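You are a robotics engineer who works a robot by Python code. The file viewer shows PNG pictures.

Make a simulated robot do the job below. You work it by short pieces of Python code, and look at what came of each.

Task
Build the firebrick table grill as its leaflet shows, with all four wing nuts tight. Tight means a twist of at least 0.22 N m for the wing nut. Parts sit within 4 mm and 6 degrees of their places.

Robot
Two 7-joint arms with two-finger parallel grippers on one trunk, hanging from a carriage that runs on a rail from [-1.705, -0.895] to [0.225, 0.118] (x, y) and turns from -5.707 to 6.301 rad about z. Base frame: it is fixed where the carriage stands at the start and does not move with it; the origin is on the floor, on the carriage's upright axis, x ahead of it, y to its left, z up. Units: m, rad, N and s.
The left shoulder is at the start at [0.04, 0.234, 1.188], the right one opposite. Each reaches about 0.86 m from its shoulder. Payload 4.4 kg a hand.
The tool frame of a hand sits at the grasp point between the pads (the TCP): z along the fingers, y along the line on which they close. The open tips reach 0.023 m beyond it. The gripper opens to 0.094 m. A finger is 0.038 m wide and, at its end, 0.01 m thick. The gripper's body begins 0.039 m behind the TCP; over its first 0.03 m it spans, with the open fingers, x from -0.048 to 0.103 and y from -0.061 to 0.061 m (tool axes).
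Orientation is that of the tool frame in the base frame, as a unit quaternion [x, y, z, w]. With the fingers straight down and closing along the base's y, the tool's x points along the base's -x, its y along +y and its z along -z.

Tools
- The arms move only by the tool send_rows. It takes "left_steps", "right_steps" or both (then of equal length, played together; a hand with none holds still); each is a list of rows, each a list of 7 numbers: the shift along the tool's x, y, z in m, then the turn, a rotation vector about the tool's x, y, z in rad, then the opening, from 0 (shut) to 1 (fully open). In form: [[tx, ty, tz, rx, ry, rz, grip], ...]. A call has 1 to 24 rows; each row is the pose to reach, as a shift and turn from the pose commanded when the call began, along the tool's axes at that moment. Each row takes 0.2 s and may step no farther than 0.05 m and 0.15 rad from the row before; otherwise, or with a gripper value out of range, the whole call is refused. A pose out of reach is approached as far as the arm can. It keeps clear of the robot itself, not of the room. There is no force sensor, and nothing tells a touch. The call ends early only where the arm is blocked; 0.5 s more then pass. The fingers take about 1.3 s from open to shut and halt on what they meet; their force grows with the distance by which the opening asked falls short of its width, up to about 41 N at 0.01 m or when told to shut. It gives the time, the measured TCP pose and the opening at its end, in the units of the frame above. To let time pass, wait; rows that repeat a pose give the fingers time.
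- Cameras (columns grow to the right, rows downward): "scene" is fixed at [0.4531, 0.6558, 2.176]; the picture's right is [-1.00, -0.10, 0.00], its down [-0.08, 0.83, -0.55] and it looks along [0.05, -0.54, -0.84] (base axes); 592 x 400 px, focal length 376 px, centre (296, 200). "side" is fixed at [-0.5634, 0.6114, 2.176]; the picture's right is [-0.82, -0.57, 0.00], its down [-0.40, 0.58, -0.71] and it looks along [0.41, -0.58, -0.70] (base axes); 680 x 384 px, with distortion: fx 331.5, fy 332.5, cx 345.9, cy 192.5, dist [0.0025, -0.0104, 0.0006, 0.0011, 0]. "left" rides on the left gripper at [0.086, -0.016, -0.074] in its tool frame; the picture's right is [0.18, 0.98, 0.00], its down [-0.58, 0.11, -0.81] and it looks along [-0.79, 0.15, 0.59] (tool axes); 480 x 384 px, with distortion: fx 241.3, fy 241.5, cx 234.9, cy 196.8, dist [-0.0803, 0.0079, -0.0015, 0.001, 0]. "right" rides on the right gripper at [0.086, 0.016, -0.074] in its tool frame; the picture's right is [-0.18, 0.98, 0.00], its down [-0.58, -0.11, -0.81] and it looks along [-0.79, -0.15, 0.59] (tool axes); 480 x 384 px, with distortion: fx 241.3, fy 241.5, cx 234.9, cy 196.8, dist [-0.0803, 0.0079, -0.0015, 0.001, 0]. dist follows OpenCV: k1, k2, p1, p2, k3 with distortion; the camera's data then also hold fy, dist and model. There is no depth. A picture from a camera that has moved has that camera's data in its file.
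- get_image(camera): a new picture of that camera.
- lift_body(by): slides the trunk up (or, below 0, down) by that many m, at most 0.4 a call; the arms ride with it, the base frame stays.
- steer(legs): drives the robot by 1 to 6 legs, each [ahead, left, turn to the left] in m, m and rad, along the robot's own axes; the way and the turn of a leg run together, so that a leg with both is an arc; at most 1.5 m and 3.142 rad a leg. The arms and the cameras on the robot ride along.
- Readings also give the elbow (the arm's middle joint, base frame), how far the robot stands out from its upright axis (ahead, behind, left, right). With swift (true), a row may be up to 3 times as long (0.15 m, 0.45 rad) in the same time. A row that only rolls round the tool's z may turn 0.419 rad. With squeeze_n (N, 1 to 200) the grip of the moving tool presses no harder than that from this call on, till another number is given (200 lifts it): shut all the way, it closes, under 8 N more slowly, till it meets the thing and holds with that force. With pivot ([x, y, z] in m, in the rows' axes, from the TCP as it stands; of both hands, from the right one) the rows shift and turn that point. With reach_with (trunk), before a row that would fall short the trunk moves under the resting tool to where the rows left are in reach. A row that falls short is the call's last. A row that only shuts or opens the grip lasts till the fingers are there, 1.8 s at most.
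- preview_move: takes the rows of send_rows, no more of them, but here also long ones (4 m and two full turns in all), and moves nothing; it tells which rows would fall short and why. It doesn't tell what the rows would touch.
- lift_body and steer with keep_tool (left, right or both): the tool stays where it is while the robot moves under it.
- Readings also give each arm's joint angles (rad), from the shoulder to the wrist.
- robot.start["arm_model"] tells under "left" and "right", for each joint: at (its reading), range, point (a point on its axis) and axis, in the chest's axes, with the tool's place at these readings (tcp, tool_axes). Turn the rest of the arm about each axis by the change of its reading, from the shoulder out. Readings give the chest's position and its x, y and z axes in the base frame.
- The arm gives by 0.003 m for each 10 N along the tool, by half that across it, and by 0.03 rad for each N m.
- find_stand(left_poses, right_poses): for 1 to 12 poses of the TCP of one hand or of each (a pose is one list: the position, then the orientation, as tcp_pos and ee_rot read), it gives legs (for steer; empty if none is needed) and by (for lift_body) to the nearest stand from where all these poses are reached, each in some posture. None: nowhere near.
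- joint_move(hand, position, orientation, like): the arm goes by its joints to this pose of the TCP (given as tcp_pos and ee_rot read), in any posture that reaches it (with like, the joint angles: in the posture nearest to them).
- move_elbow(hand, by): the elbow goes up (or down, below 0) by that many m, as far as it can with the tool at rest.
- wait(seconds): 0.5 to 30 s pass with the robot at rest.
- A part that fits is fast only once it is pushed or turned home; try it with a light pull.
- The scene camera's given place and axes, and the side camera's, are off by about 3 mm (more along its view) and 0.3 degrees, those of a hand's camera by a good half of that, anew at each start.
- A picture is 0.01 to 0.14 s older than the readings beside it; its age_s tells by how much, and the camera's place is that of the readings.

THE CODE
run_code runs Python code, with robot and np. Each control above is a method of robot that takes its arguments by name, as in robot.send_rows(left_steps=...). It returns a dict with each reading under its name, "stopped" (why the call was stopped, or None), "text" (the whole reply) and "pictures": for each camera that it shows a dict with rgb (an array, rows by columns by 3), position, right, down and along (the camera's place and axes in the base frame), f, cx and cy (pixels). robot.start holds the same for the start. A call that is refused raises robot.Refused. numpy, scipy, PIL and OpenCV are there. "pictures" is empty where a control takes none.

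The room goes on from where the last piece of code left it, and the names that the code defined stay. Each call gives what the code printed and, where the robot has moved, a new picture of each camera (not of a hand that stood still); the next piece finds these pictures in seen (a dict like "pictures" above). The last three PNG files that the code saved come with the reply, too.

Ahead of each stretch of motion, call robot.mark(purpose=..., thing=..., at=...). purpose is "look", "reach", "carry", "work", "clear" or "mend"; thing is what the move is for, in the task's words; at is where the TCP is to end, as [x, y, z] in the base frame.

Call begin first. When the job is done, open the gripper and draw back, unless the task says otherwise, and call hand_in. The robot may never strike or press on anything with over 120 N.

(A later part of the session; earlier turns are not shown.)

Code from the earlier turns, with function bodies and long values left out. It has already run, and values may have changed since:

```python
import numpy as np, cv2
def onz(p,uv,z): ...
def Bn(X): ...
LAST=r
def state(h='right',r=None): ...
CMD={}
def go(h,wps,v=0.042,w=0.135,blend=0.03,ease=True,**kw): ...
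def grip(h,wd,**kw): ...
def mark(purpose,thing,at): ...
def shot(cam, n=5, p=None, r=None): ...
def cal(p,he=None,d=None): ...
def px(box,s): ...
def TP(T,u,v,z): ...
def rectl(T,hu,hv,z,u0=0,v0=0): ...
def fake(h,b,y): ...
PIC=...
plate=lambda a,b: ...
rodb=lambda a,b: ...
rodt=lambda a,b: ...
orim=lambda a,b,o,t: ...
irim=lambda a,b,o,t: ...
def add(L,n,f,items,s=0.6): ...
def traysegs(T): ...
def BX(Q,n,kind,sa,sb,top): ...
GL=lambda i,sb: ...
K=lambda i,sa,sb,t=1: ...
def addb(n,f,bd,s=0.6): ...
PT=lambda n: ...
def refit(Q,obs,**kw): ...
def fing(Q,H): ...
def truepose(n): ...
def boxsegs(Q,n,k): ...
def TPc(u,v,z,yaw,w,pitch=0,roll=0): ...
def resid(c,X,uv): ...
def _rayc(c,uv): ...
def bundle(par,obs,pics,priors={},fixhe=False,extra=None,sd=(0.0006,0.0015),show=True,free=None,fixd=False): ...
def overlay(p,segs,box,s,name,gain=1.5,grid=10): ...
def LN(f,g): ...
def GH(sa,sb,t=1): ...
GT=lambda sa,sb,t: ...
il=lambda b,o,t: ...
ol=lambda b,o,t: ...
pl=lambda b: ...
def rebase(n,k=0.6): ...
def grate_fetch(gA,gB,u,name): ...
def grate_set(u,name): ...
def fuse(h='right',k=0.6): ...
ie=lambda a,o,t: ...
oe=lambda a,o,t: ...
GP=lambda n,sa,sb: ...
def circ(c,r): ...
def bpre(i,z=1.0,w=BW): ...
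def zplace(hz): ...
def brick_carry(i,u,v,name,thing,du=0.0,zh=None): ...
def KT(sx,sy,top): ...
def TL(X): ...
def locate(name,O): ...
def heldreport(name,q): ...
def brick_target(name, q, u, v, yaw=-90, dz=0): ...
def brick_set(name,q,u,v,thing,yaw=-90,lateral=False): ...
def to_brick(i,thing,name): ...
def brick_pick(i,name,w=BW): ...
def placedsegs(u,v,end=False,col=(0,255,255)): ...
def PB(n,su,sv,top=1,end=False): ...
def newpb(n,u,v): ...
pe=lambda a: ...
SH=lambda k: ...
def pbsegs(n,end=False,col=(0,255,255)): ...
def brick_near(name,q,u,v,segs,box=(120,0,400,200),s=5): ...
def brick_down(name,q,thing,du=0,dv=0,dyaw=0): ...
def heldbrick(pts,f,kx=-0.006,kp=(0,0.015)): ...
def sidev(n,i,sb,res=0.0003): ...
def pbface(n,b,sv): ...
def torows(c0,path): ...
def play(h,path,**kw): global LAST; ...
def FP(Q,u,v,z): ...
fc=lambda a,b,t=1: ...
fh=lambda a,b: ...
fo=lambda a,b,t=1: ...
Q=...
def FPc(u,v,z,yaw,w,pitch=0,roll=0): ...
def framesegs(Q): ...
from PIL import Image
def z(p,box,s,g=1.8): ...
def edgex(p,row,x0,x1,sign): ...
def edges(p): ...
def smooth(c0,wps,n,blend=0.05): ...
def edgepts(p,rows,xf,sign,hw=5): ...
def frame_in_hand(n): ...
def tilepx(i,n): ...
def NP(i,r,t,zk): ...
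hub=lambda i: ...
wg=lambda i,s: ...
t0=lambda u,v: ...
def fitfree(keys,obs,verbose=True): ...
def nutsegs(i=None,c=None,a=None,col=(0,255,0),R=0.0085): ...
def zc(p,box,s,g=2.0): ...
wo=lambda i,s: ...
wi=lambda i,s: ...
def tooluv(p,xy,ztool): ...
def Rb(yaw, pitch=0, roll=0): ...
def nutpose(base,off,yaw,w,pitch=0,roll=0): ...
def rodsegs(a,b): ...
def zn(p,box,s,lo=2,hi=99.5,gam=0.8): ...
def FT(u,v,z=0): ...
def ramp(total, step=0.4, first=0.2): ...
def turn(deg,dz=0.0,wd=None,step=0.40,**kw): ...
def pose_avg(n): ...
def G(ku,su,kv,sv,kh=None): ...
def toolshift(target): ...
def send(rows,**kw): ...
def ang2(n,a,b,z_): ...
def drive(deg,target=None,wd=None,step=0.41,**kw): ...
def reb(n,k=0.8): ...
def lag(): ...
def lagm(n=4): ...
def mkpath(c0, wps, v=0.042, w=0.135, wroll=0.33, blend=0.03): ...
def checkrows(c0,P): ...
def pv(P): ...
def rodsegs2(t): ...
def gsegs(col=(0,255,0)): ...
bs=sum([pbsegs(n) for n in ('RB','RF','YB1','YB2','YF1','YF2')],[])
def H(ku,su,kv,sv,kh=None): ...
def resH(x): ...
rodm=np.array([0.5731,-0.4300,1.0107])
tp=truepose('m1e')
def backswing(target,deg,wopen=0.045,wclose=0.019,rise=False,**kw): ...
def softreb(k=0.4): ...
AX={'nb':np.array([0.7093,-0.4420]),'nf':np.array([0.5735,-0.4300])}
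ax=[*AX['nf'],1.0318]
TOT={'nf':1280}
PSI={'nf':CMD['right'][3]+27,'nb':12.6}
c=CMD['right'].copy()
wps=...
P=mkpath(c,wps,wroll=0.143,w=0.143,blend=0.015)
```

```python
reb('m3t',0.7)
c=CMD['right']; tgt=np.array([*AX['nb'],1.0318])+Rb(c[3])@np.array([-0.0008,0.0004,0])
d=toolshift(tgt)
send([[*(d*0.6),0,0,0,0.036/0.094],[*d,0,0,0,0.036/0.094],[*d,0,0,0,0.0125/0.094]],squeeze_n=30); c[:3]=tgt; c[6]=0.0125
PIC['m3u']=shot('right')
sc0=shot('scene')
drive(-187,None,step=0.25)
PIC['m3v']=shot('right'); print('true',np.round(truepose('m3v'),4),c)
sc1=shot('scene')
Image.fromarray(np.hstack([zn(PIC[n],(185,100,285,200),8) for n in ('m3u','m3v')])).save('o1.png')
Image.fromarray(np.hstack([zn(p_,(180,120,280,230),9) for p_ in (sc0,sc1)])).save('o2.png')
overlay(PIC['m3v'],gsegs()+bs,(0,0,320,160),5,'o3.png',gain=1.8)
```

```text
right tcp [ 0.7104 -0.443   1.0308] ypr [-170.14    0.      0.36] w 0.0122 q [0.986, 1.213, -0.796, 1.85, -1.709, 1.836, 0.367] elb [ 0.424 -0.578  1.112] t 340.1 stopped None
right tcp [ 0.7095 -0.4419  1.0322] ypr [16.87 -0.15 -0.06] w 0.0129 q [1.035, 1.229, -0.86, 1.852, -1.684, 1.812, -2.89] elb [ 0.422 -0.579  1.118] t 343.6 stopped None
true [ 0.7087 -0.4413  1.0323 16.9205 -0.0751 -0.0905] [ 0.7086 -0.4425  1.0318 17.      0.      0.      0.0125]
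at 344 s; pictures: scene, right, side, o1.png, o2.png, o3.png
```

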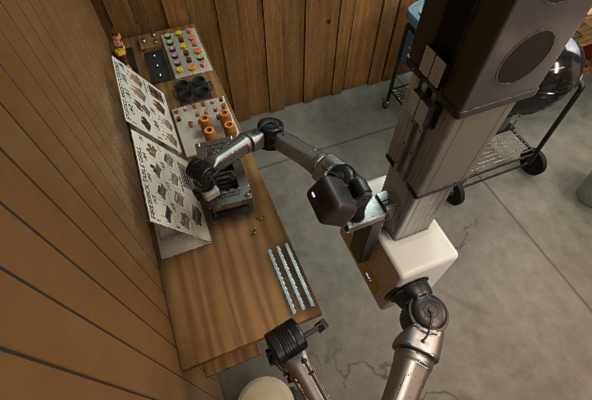

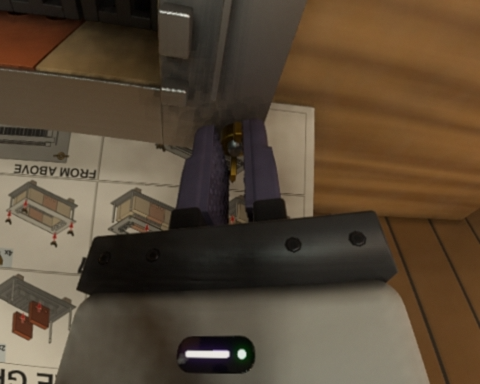

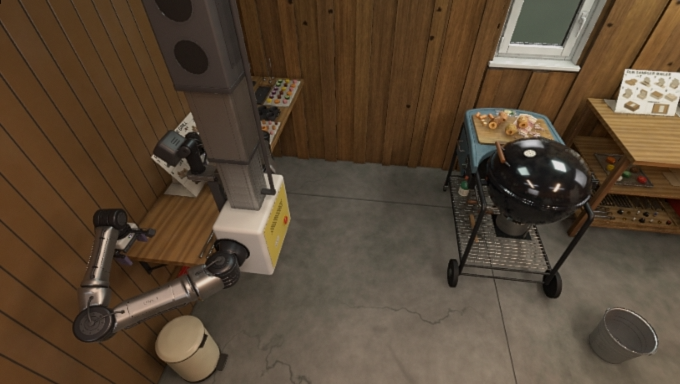

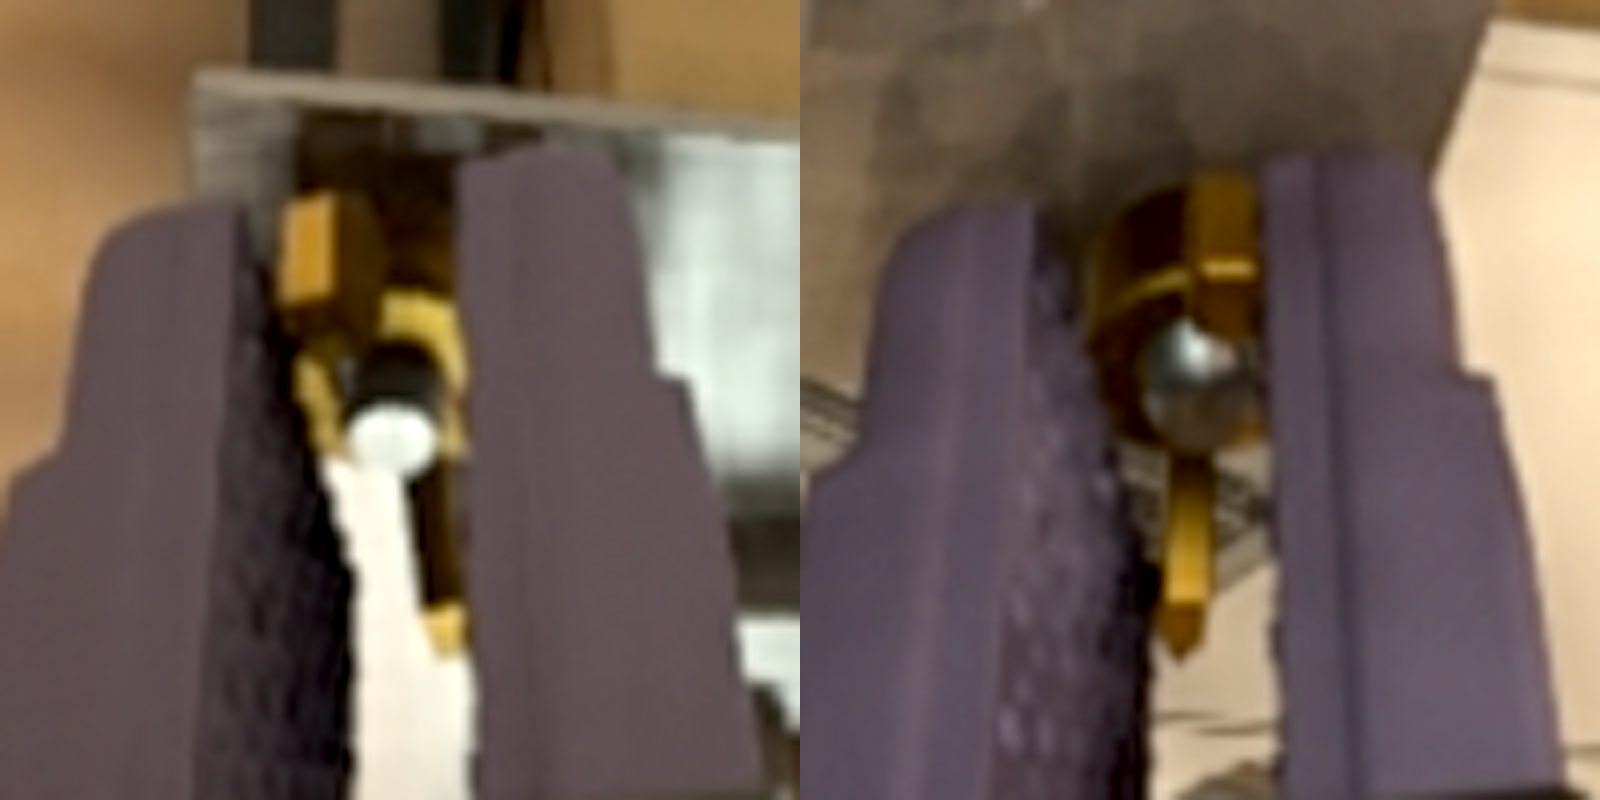

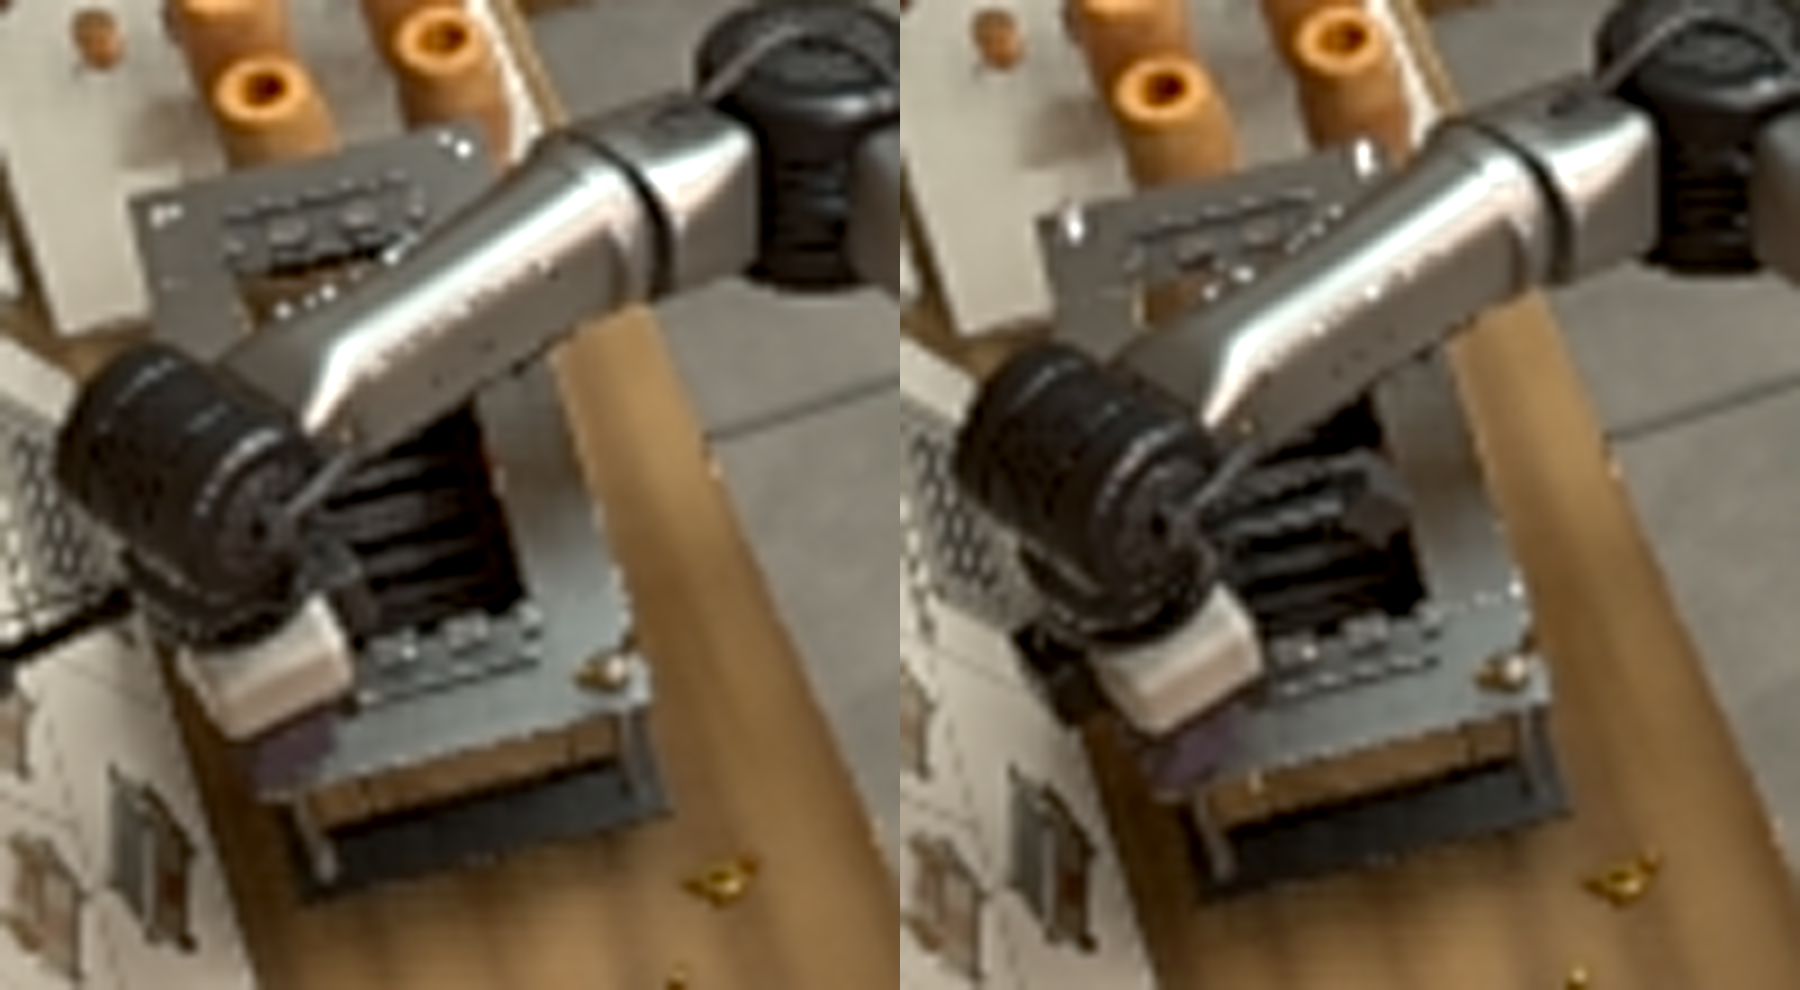

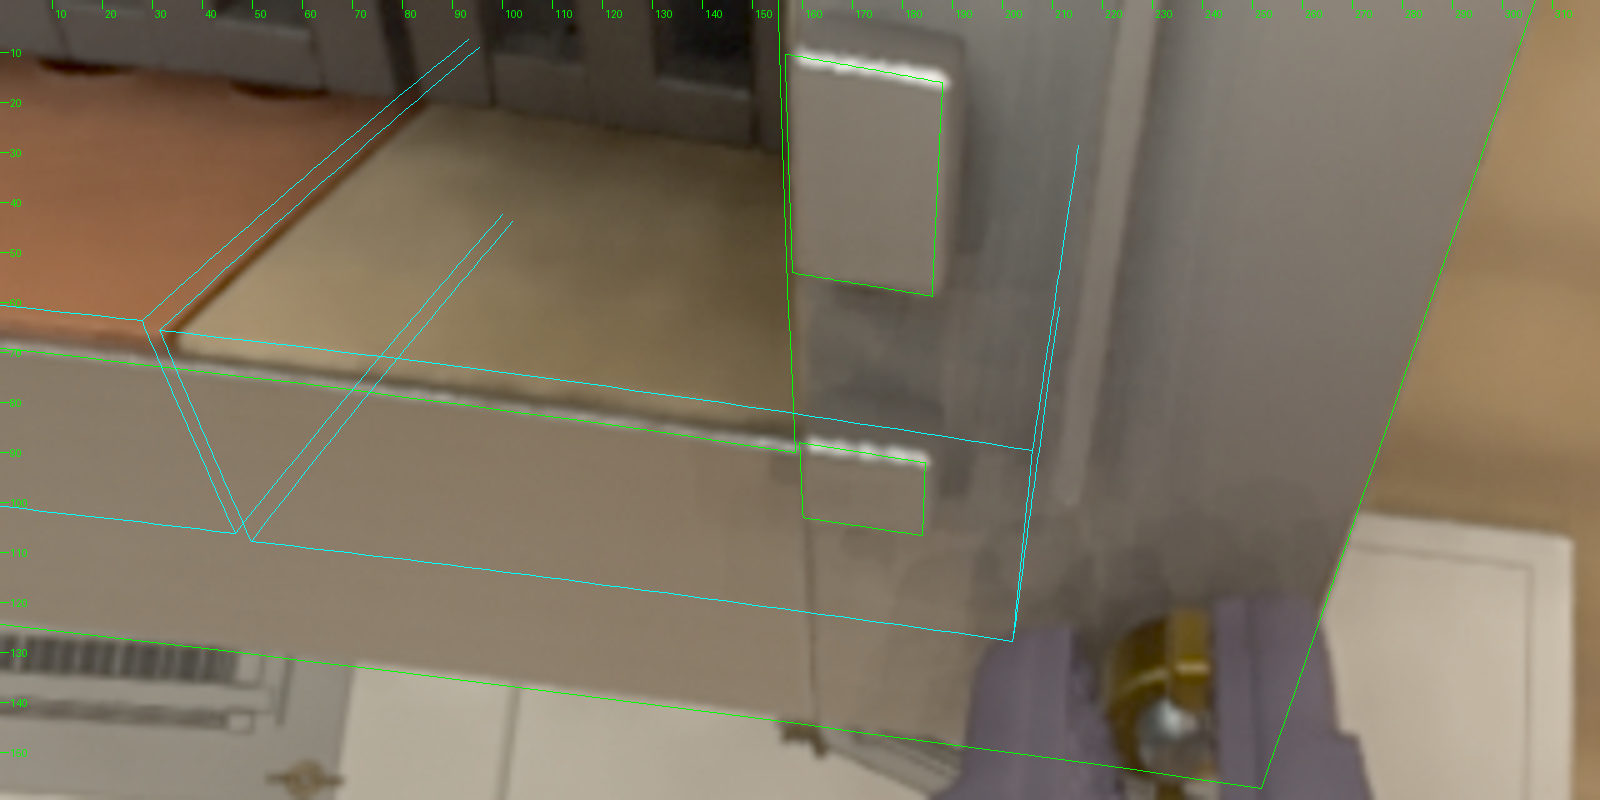

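```python
TOT['nb']=1450; PSI['nb']=5.0
mark('clear','wing nut',[*AX['nb'],1.06])
grip('right',0.032)
reb('m3v',0.6); c=CMD['right'].copy()
n2=np.array([Q['n2A'],Q['n2B']])
wps=[[c[0],c[1],1.062,c[3],0,0,0.032],[0.63,-0.36,1.06,20,0,0,0.032],[n2[0],n2[1]+0.002,0.99,24,0,0,0.032],[n2[0],n2[1],0.937,24,0,0,0.032]]
P=mkpath(c,wps,wroll=0.143,w=0.143,blend=0.025); print(len(P),pv(P))
mark('reach','wing nut',[*n2,0.908])
play('right',P); state()
PIC['n2']=shot('right'); print('true',np.round(truepose('n2'),4))
overlay(PIC['n2'],nutsegs(1)+nutsegs(2),(100,0,320,200),6,'o2.png')
overlay(PIC['m1'],nutsegs(1)+nutsegs(2),(260,0,360,110),9,'o1.png')
```

```text
right tcp [ 0.7094 -0.4418  1.0322] ypr [16.97 -0.11  0.04] w 0.0319 q [1.035, 1.227, -0.86, 1.85, -1.684, 1.812, -2.892] elb [ 0.422 -0.579  1.118] t 344.3 stopped None
8 every row is in reach
right tcp [ 0.5964 -0.3328  0.9346] ypr [23.75 -0.26 -0.  ] w 0.0319 q [0.805, 1.283, -0.991, 2.332, -1.827, 1.593, -2.573] elb [ 0.39  -0.588  1.102] t 346.5 stopped None
true [ 0.5959 -0.3324  0.9357 23.8103 -0.2118 -0.0494]
at 347 s; pictures: scene, right, side, o2.png, o1.png
```

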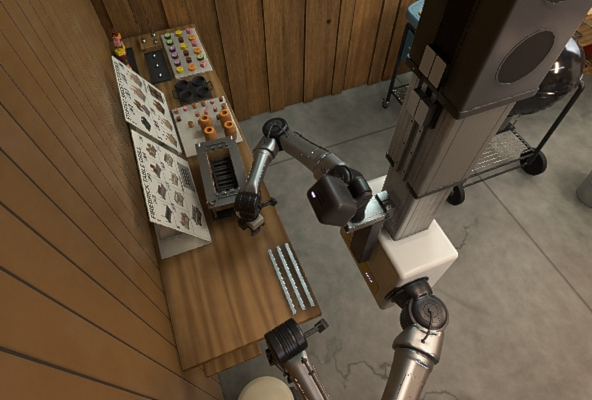

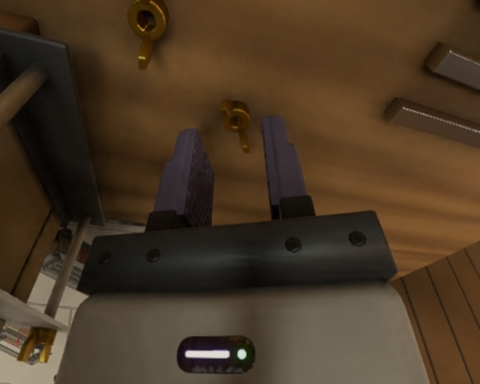

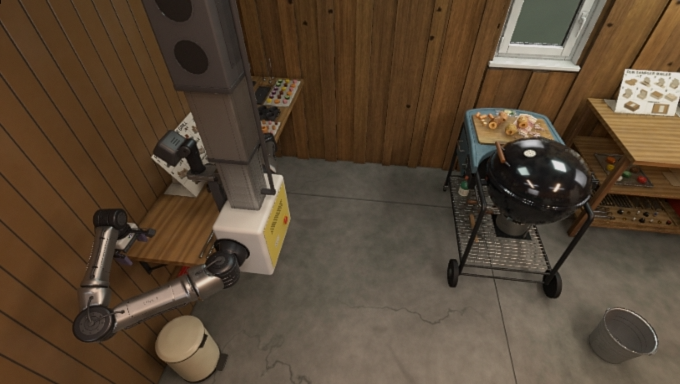

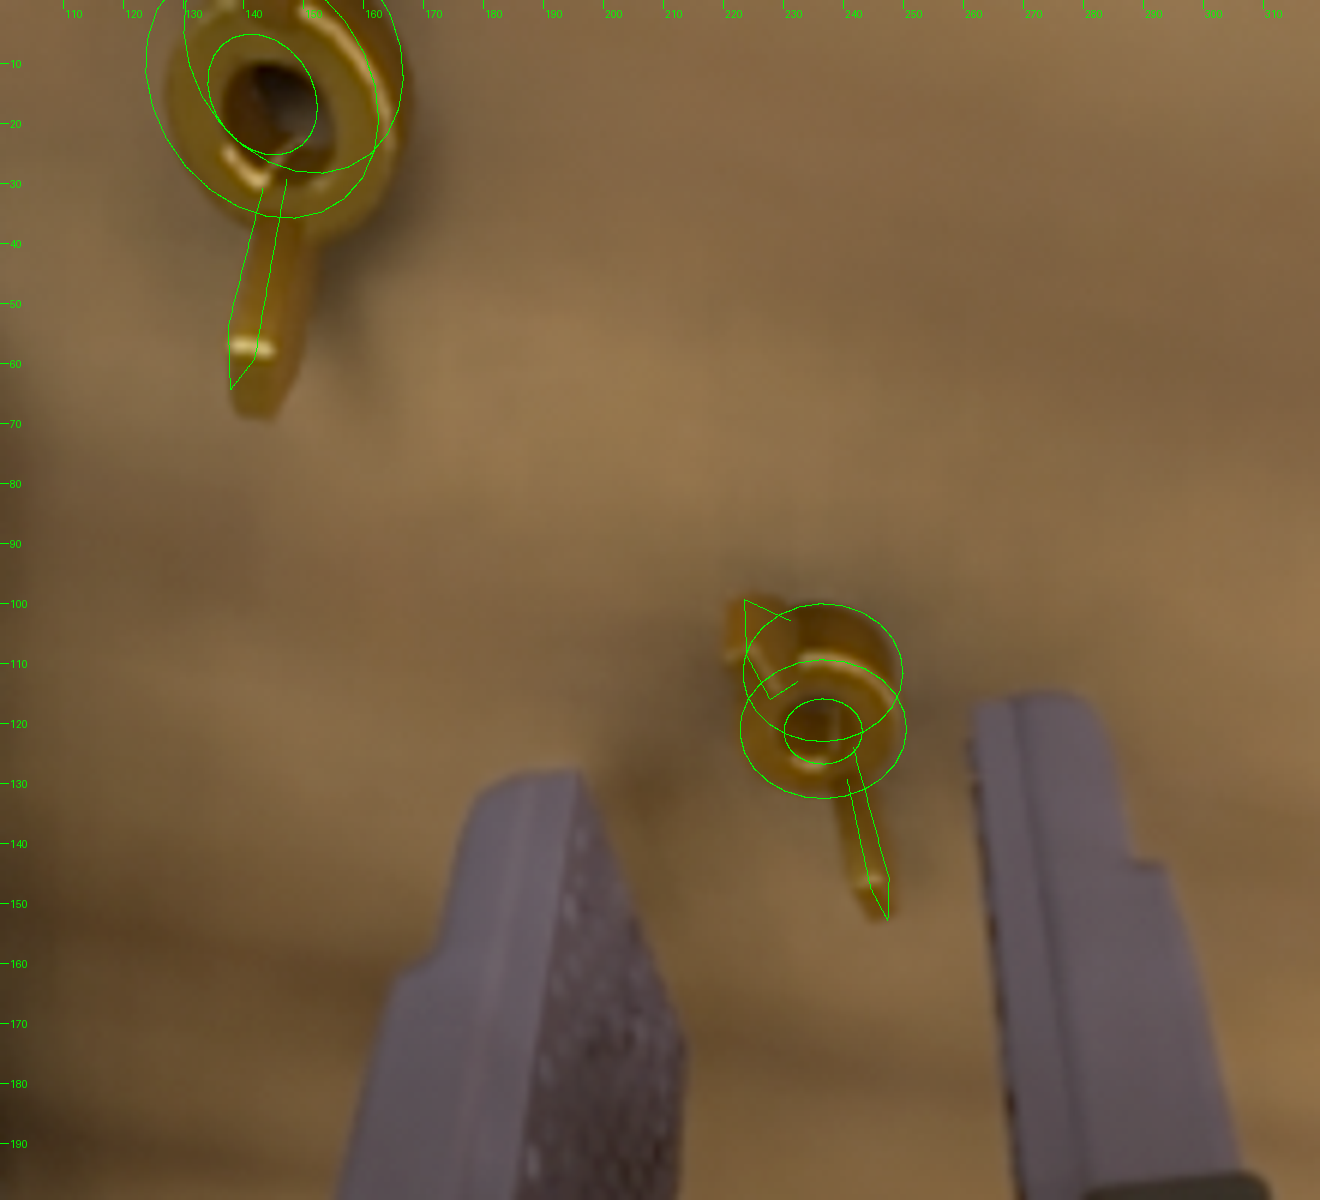

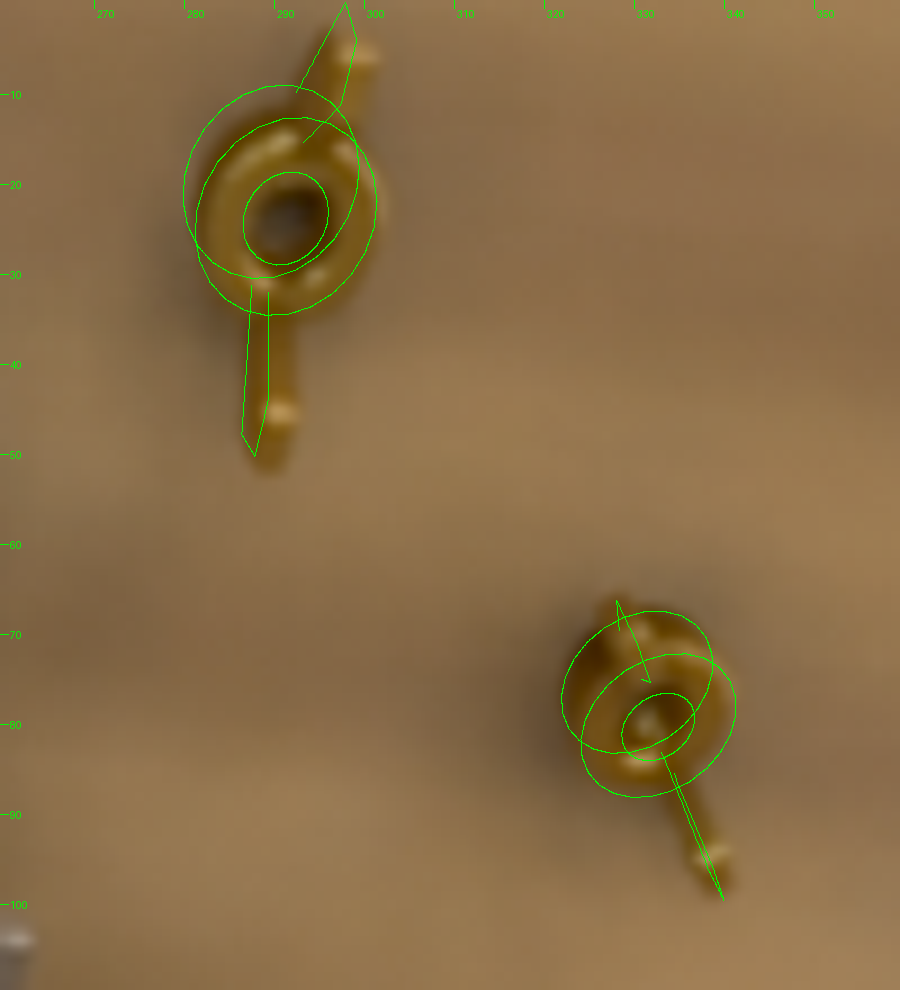

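```python
ON3=[]
add(ON3,'n2',px((100,0),6),[(hub(1),(275,117)),(wi(1,1),(252,347)),(wo(1,1),(252,418))],0.6)
add(ON3,'m1',px((260,0),9),[(hub(1),(293,228)),(wo(1,-1),(357,54)),(wi(1,1),(281,413)),(wo(1,1),(270,473))],0.6)
fitfree(['n1A','n1B','n1y'],ON3)
reb('n2',0.6)
t=[Q['n2A']-0.0002,Q['n2B']-0.0004,0.9078,24,0,0,0.032]
go('right',[t],v=0.015)
grip('right',0.0,squeeze_n=22)
PIC['n2g']=shot('right'); tp=truepose('n2g'); print('true',np.round(tp,4))
Image.fromarray(np.hstack([zn(PIC[n],(205,110,265,200),10) for n in ('n3g','n0g','n2g')])).save('o1.png')
OFF=np.array([0,0,tp[2]-Q['zt']]); print(OFF)
rod=rodt(-1,1)(Q)+[0.0003,0.0006,0]; print(rod)
reb('n2g',0.5); c=CMD['right'].copy()
hov=nutpose(rod+[0,0,0.005],OFF,-22,0)
wps=[[c[0],c[1]+0.002,0.97,c[3],0,0,0],[0.61,-0.35,1.068,20,0,0,0],[0.65,-0.56,1.075,-5,0,0,0],[hov[0]-0.002,hov[1]+0.012,1.064,-22,0,0,0],hov]
P=mkpath(c,wps,wroll=0.143,w=0.143,blend=0.03); print(len(P),pv(P))
```

```text
rms 0.86 max 2.01 n2
{'n1A': (0.5498, 0.0001), 'n1B': (-0.3841, 0.0002), 'n1y': (0.0134, 0.013)}
right tcp [ 0.5949 -0.3323  0.9072] ypr [23.75 -0.21  0.1 ] w 0.0319 q [0.752, 1.271, -1.026, 2.311, -1.899, 1.541, -2.578] elb [ 0.388 -0.585  1.089] t 347.5 stopped None
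right tcp [ 0.5947 -0.3321  0.9071] ypr [23.75  0.06 -0.41] w 0.0155 q [0.749, 1.272, -1.026, 2.316, -1.909, 1.539, -2.573] elb [ 0.389 -0.585  1.089] t 348.9 stopped None
true [ 0.5941 -0.3315  0.9076 23.8144  0.1024 -0.4016]
[0.     0.     0.0287]
[ 0.684  -0.742   1.0106]
15 right hand would fall short: row 13, 14, 15 (row 13: joint 7 at its end (1 is at the shoulder); short by 0.009 m and 0.017 rad; another posture of the arm reaches the last pose; with reach_with the robot looks for a place from which the rows are in reach)
at 349 s; pictures: scene, right, side, o1.png
```

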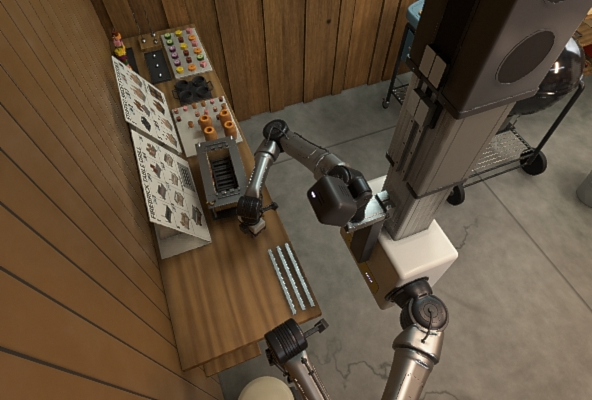

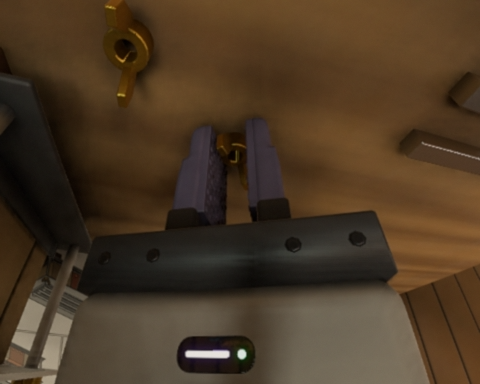

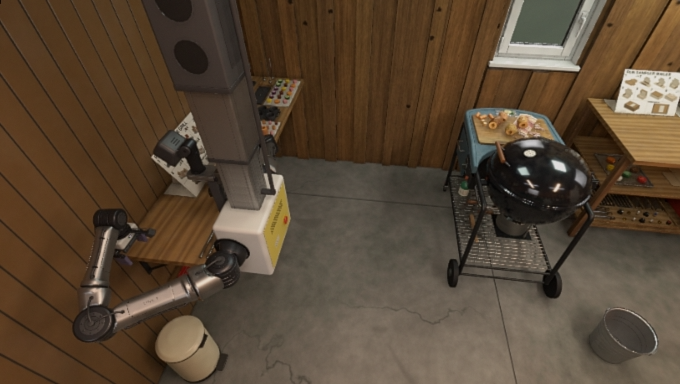

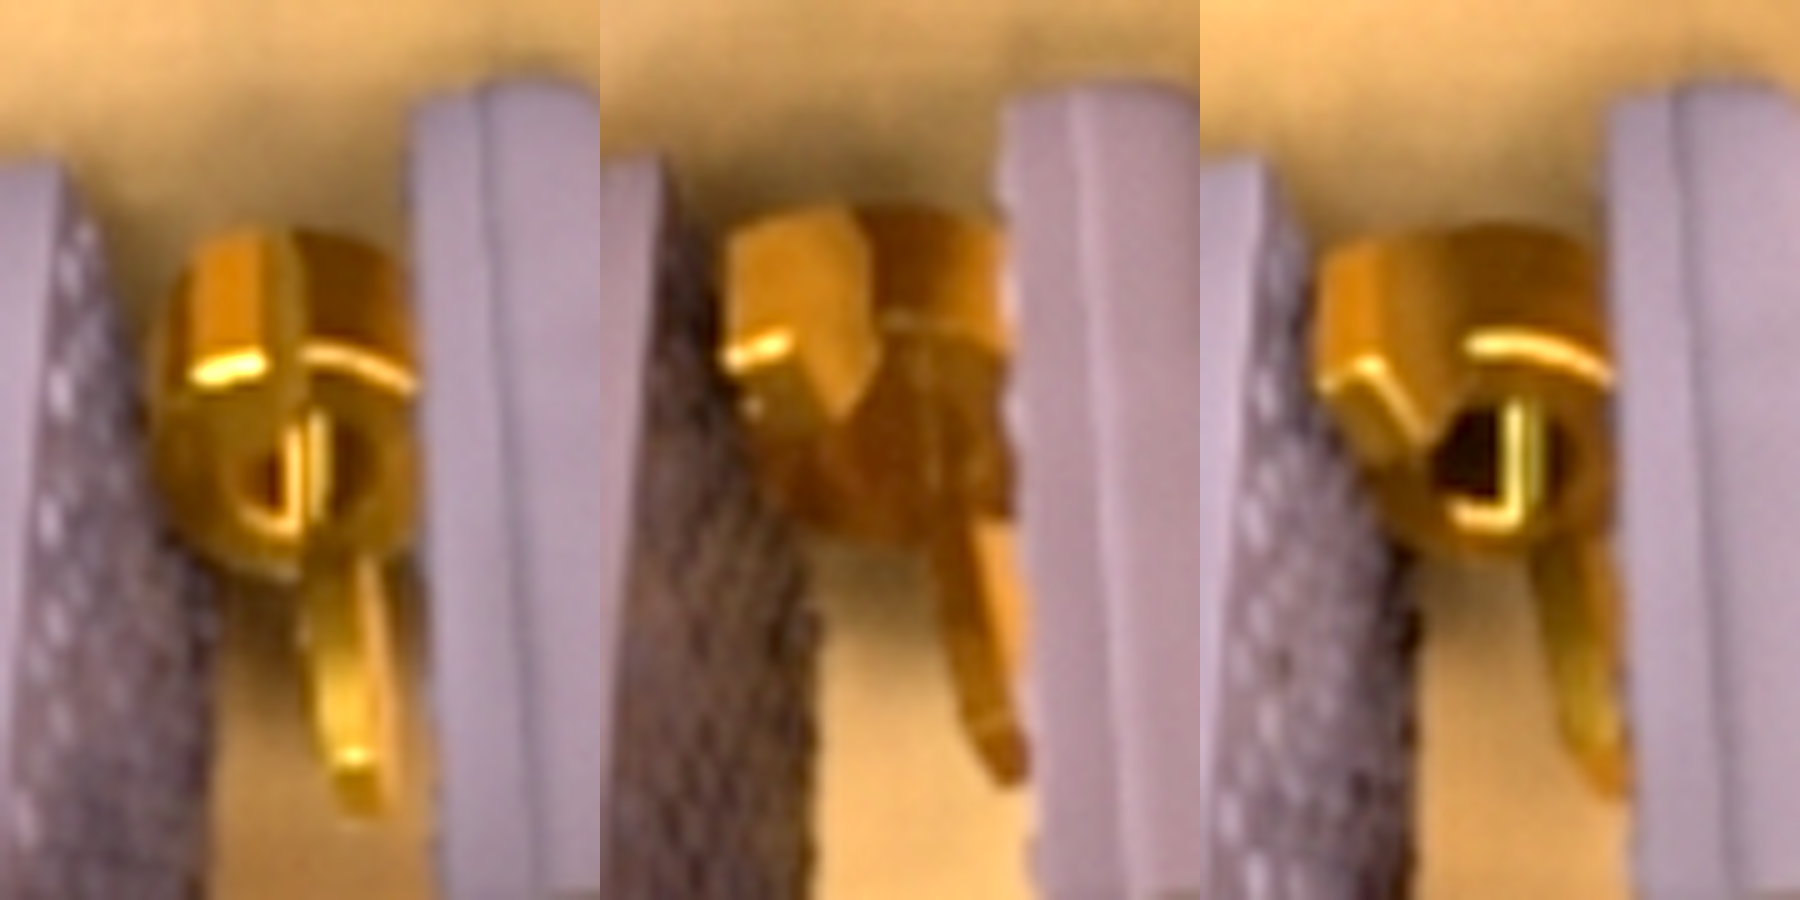

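```python
OFF=np.array([-0.0003,0,0.0287])
def mk(y):
    hov=nutpose(rod+[0,0,0.005],OFF,y,0)
    wps=[[c[0],c[1]+0.002,0.97,c[3],0,0,0],[0.61,-0.35,1.068,18,0,0,0],[0.65,-0.56,1.075,(y+18)/2-3,0,0,0],[hov[0]-0.002,hov[1]+0.012,1.064,y,0,0,0],hov]
    return mkpath(c,wps,wroll=0.143,w=0.143,blend=0.03),hov
for y in (-26,-29,-32,-35,-38,-41):
    P,hov=mk(y); t=pv(P); print(y,t[:90])
    if t.startswith('every'): break
P,hov=mk(y-5); print(y-5,pv(P))
mark('carry','wing nut',[rod[0],rod[1],1.03])
play('right',P); state()
PIC['m2']=shot('right'); print('true',np.round(truepose('m2'),4),np.round(hov,4)); print([l for l in LAST['text'].split('\n') if 'allow' in l])
overlay(PIC['m2'],rodsegs2(rod),(205,90,265,170),12,'o2.png',grid=10)
overlay(PIC['m2'],gsegs()+bs,(120,0,480,200),4,'o1.png',gain=1.8)
```

```text
-26 right hand would fall short: row 14, 15 (row 14: joint 7 at its end (1 is at the shoulder)
-29 every row is in reach
-34 every row is in reach
right tcp [ 0.6846 -0.7413  1.0473] ypr [-34.     0.01  -0.23] w 0.0155 q [1.14, 1.309, -0.824, 0.986, -1.854, 1.78, -2.948] elb [ 0.403 -0.59   1.148] t 352.4 stopped None
true [  0.6847  -0.7413   1.0471 -33.8919   0.0808  -0.2832] [  0.6837  -0.7418   1.0443 -34.       0.       0.       0.    ]
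["right joints allow a turn about the tool's z of: [6.109, 0.0]"]
at 352 s; pictures: scene, right, side, o2.png, o1.png
```

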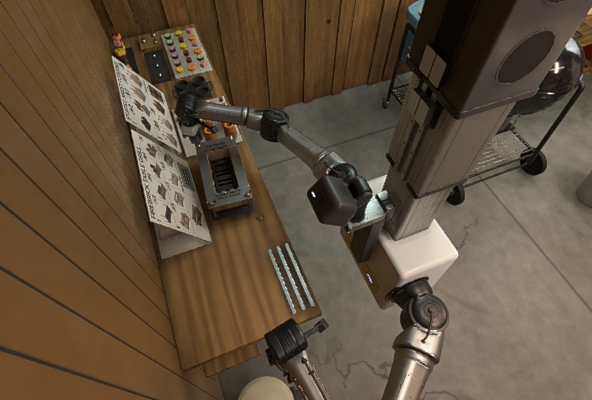

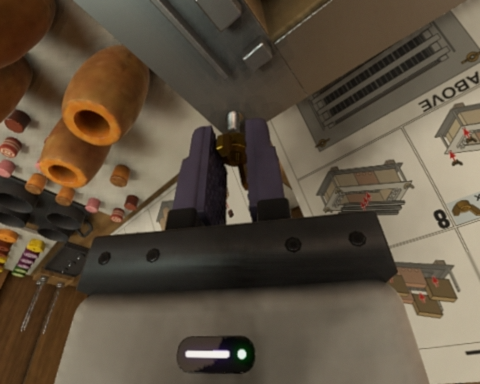

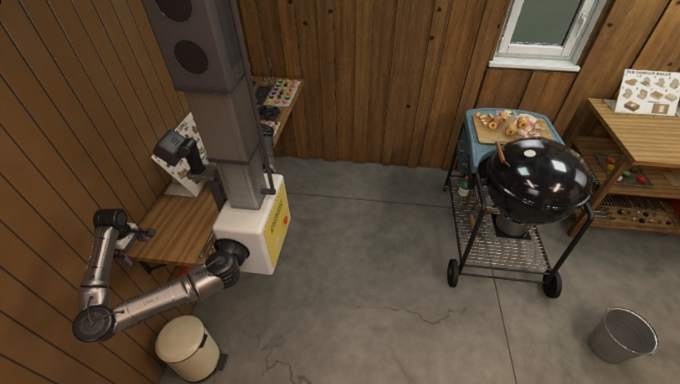

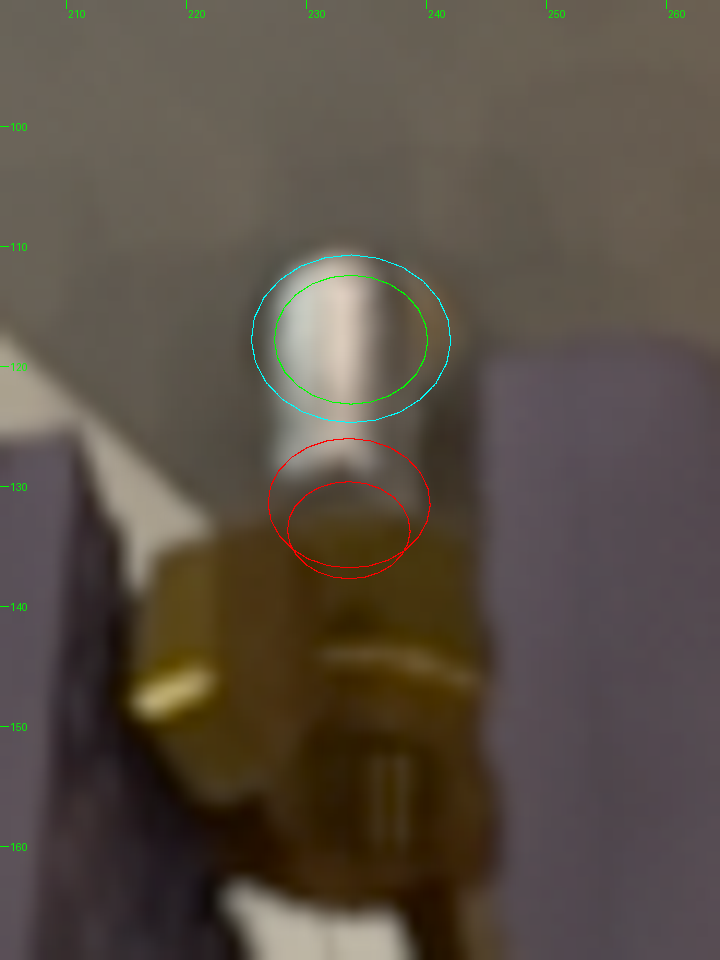

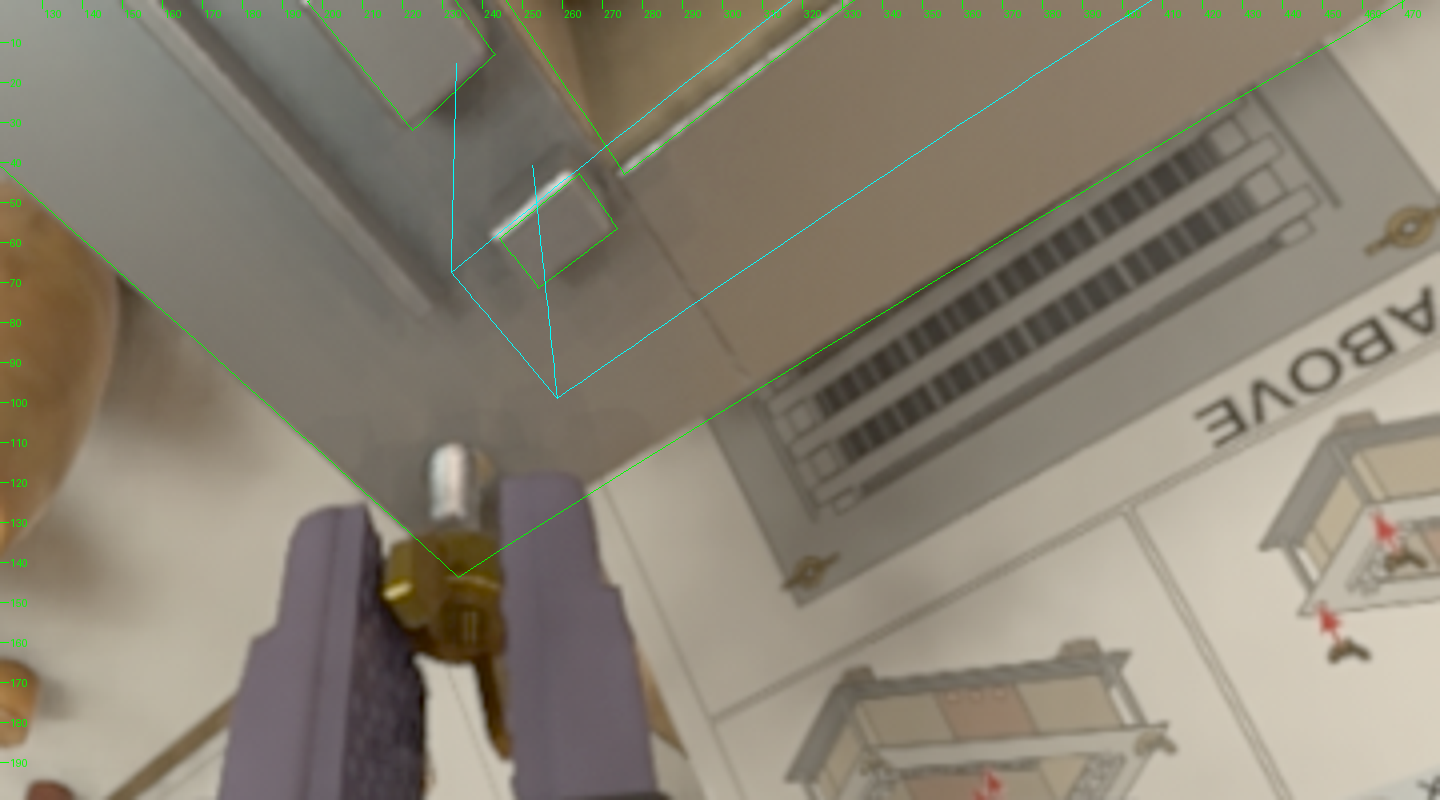

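```python
def seat(tag,rodm,OFF,yaw,k=0.65,tol=0.0009):
    reb(tag,k)
    t1=np.array(nutpose(rodm+[0,0,0.0015],OFF,yaw,0)); c=CMD['right'].copy()
    play('right',[c*0.4+0.6*t1,t1]); state()
    PIC[tag+'a']=shot('right'); tp=truepose(tag+'a'); e=tp[:3]-t1[:3]; print('err',np.round(e*1000,2))
    if np.linalg.norm(e[:2])>0.002: return False
    reb(tag+'a',0.7)
    t1=np.array(nutpose(rodm+[0,0,0.0005],OFF,yaw,0)); t2=np.array(nutpose(rodm+[0,0,-0.003],OFF,yaw,0))
    play('right',([t1] if np.linalg.norm(e[:2])>tol else [])+[(t1+t2)/2,t2]); state()
    PIC[tag+'b']=shot('right'); tp=truepose(tag+'b'); e=tp[:3]-t2[:3]; print('err',np.round(e*1000,2))
    if e[2]>0.0016 or np.linalg.norm(e[:2])>0.0016: return False
    t3=np.array(nutpose(rodm+[0,0,-0.0104],OFF,yaw,0))
    play('right',[t2*0.6+0.4*t3,t2*0.2+0.8*t3,t3]); state()
    PIC[tag+'c']=shot('right'); tp=truepose(tag+'c'); print('err',np.round((tp[:3]-t3[:3])*1000,2))
    return True
rodm=rod+Rb(-34)@np.array([0.0003,-0.0002,0])
ok=seat('m2',rodm,OFF,-37); print(ok)
Image.fromarray(np.hstack([zn(PIC[n],(205,100,265,200),8) for n in ('m2','m2a','m2b','m2c') if n in PIC])).save('o1.png')
```

```text
right tcp [ 0.6841 -0.7423  1.0402] ypr [-36.87   0.13  -0.22] w 0.0155 q [1.119, 1.316, -0.824, 0.995, -1.841, 1.765, -2.889] elb [ 0.398 -0.592  1.147] t 353.0 stopped None
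err [ 0.11 -0.82 -0.35]
right tcp [ 0.6833 -0.7421  1.0365] ypr [-36.98   0.24  -0.1 ] w 0.0153 q [1.105, 1.319, -0.824, 1.0, -1.829, 1.751, -2.885] elb [ 0.396 -0.593  1.145] t 354.1 stopped None
err [-0.31  0.46  0.5 ]
right tcp [ 0.684  -0.7432  1.0299] ypr [-37.1    0.13  -0.22] w 0.0153 q [1.087, 1.319, -0.827, 1.002, -1.822, 1.731, -2.882] elb [ 0.397 -0.592  1.145] t 355.0 stopped None
err [ 0.3  -0.77  0.  ]
True
at 355 s; pictures: scene, right, side, o1.png
```

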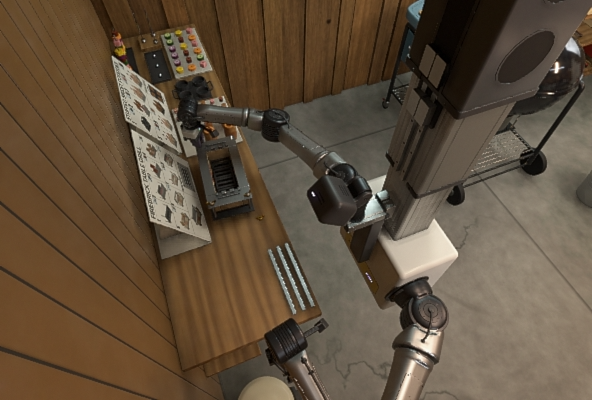

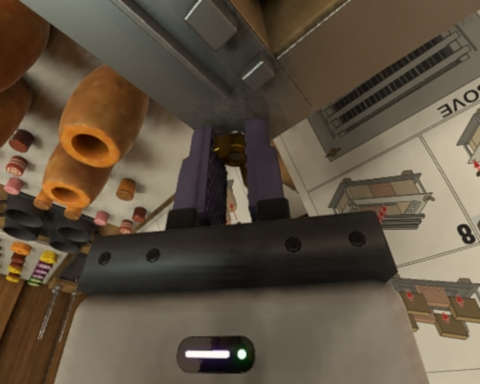

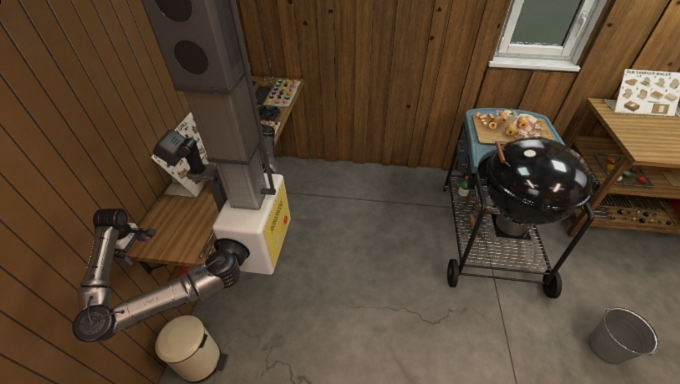

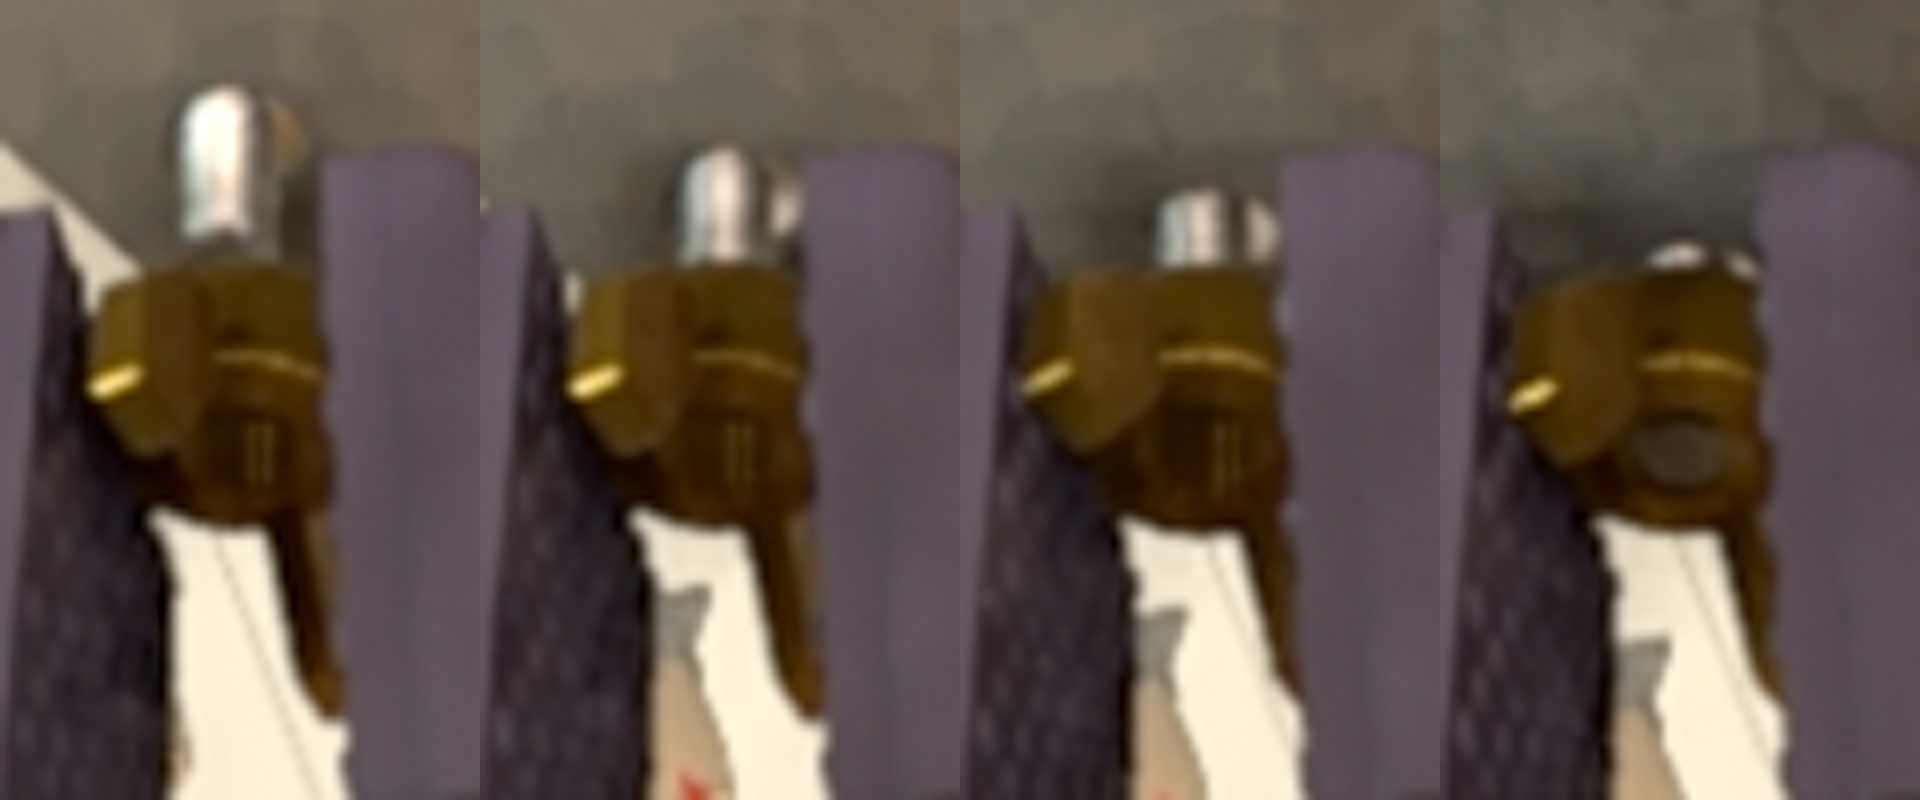

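```python
mark('work','wing nut',[rodm[0],rodm[1],1.031])
reb('m2c',0.5); c=CMD['right']
drive(331,[rodm[0],rodm[1],c[2]-0.0015],squeeze_n=15)
PIC['m2d']=shot('right'); tp=truepose('m2d'); print('true',np.round(tp,4),np.round(c,4))
Image.fromarray(np.hstack([zn(PIC[n],(205,100,265,200),10) for n in ('m1e','m2c','m2d')])).save('o1.png')
```

```text
right tcp [ 0.6833 -0.7434  1.029 ] ypr [-8.    0.05 -0.36] w 0.0153 q [0.93, 1.271, -0.552, 1.004, -1.948, 1.799, 2.873] elb [ 0.402 -0.586  1.126] t 358.5 stopped None
true [ 0.6833 -0.7428  1.0287 -7.9596  0.0925 -0.3424] [   0.6836   -0.7419    1.0274 -368.        0.        0.        0.    ]
at 358 s; pictures: scene, right, side, o1.png
```

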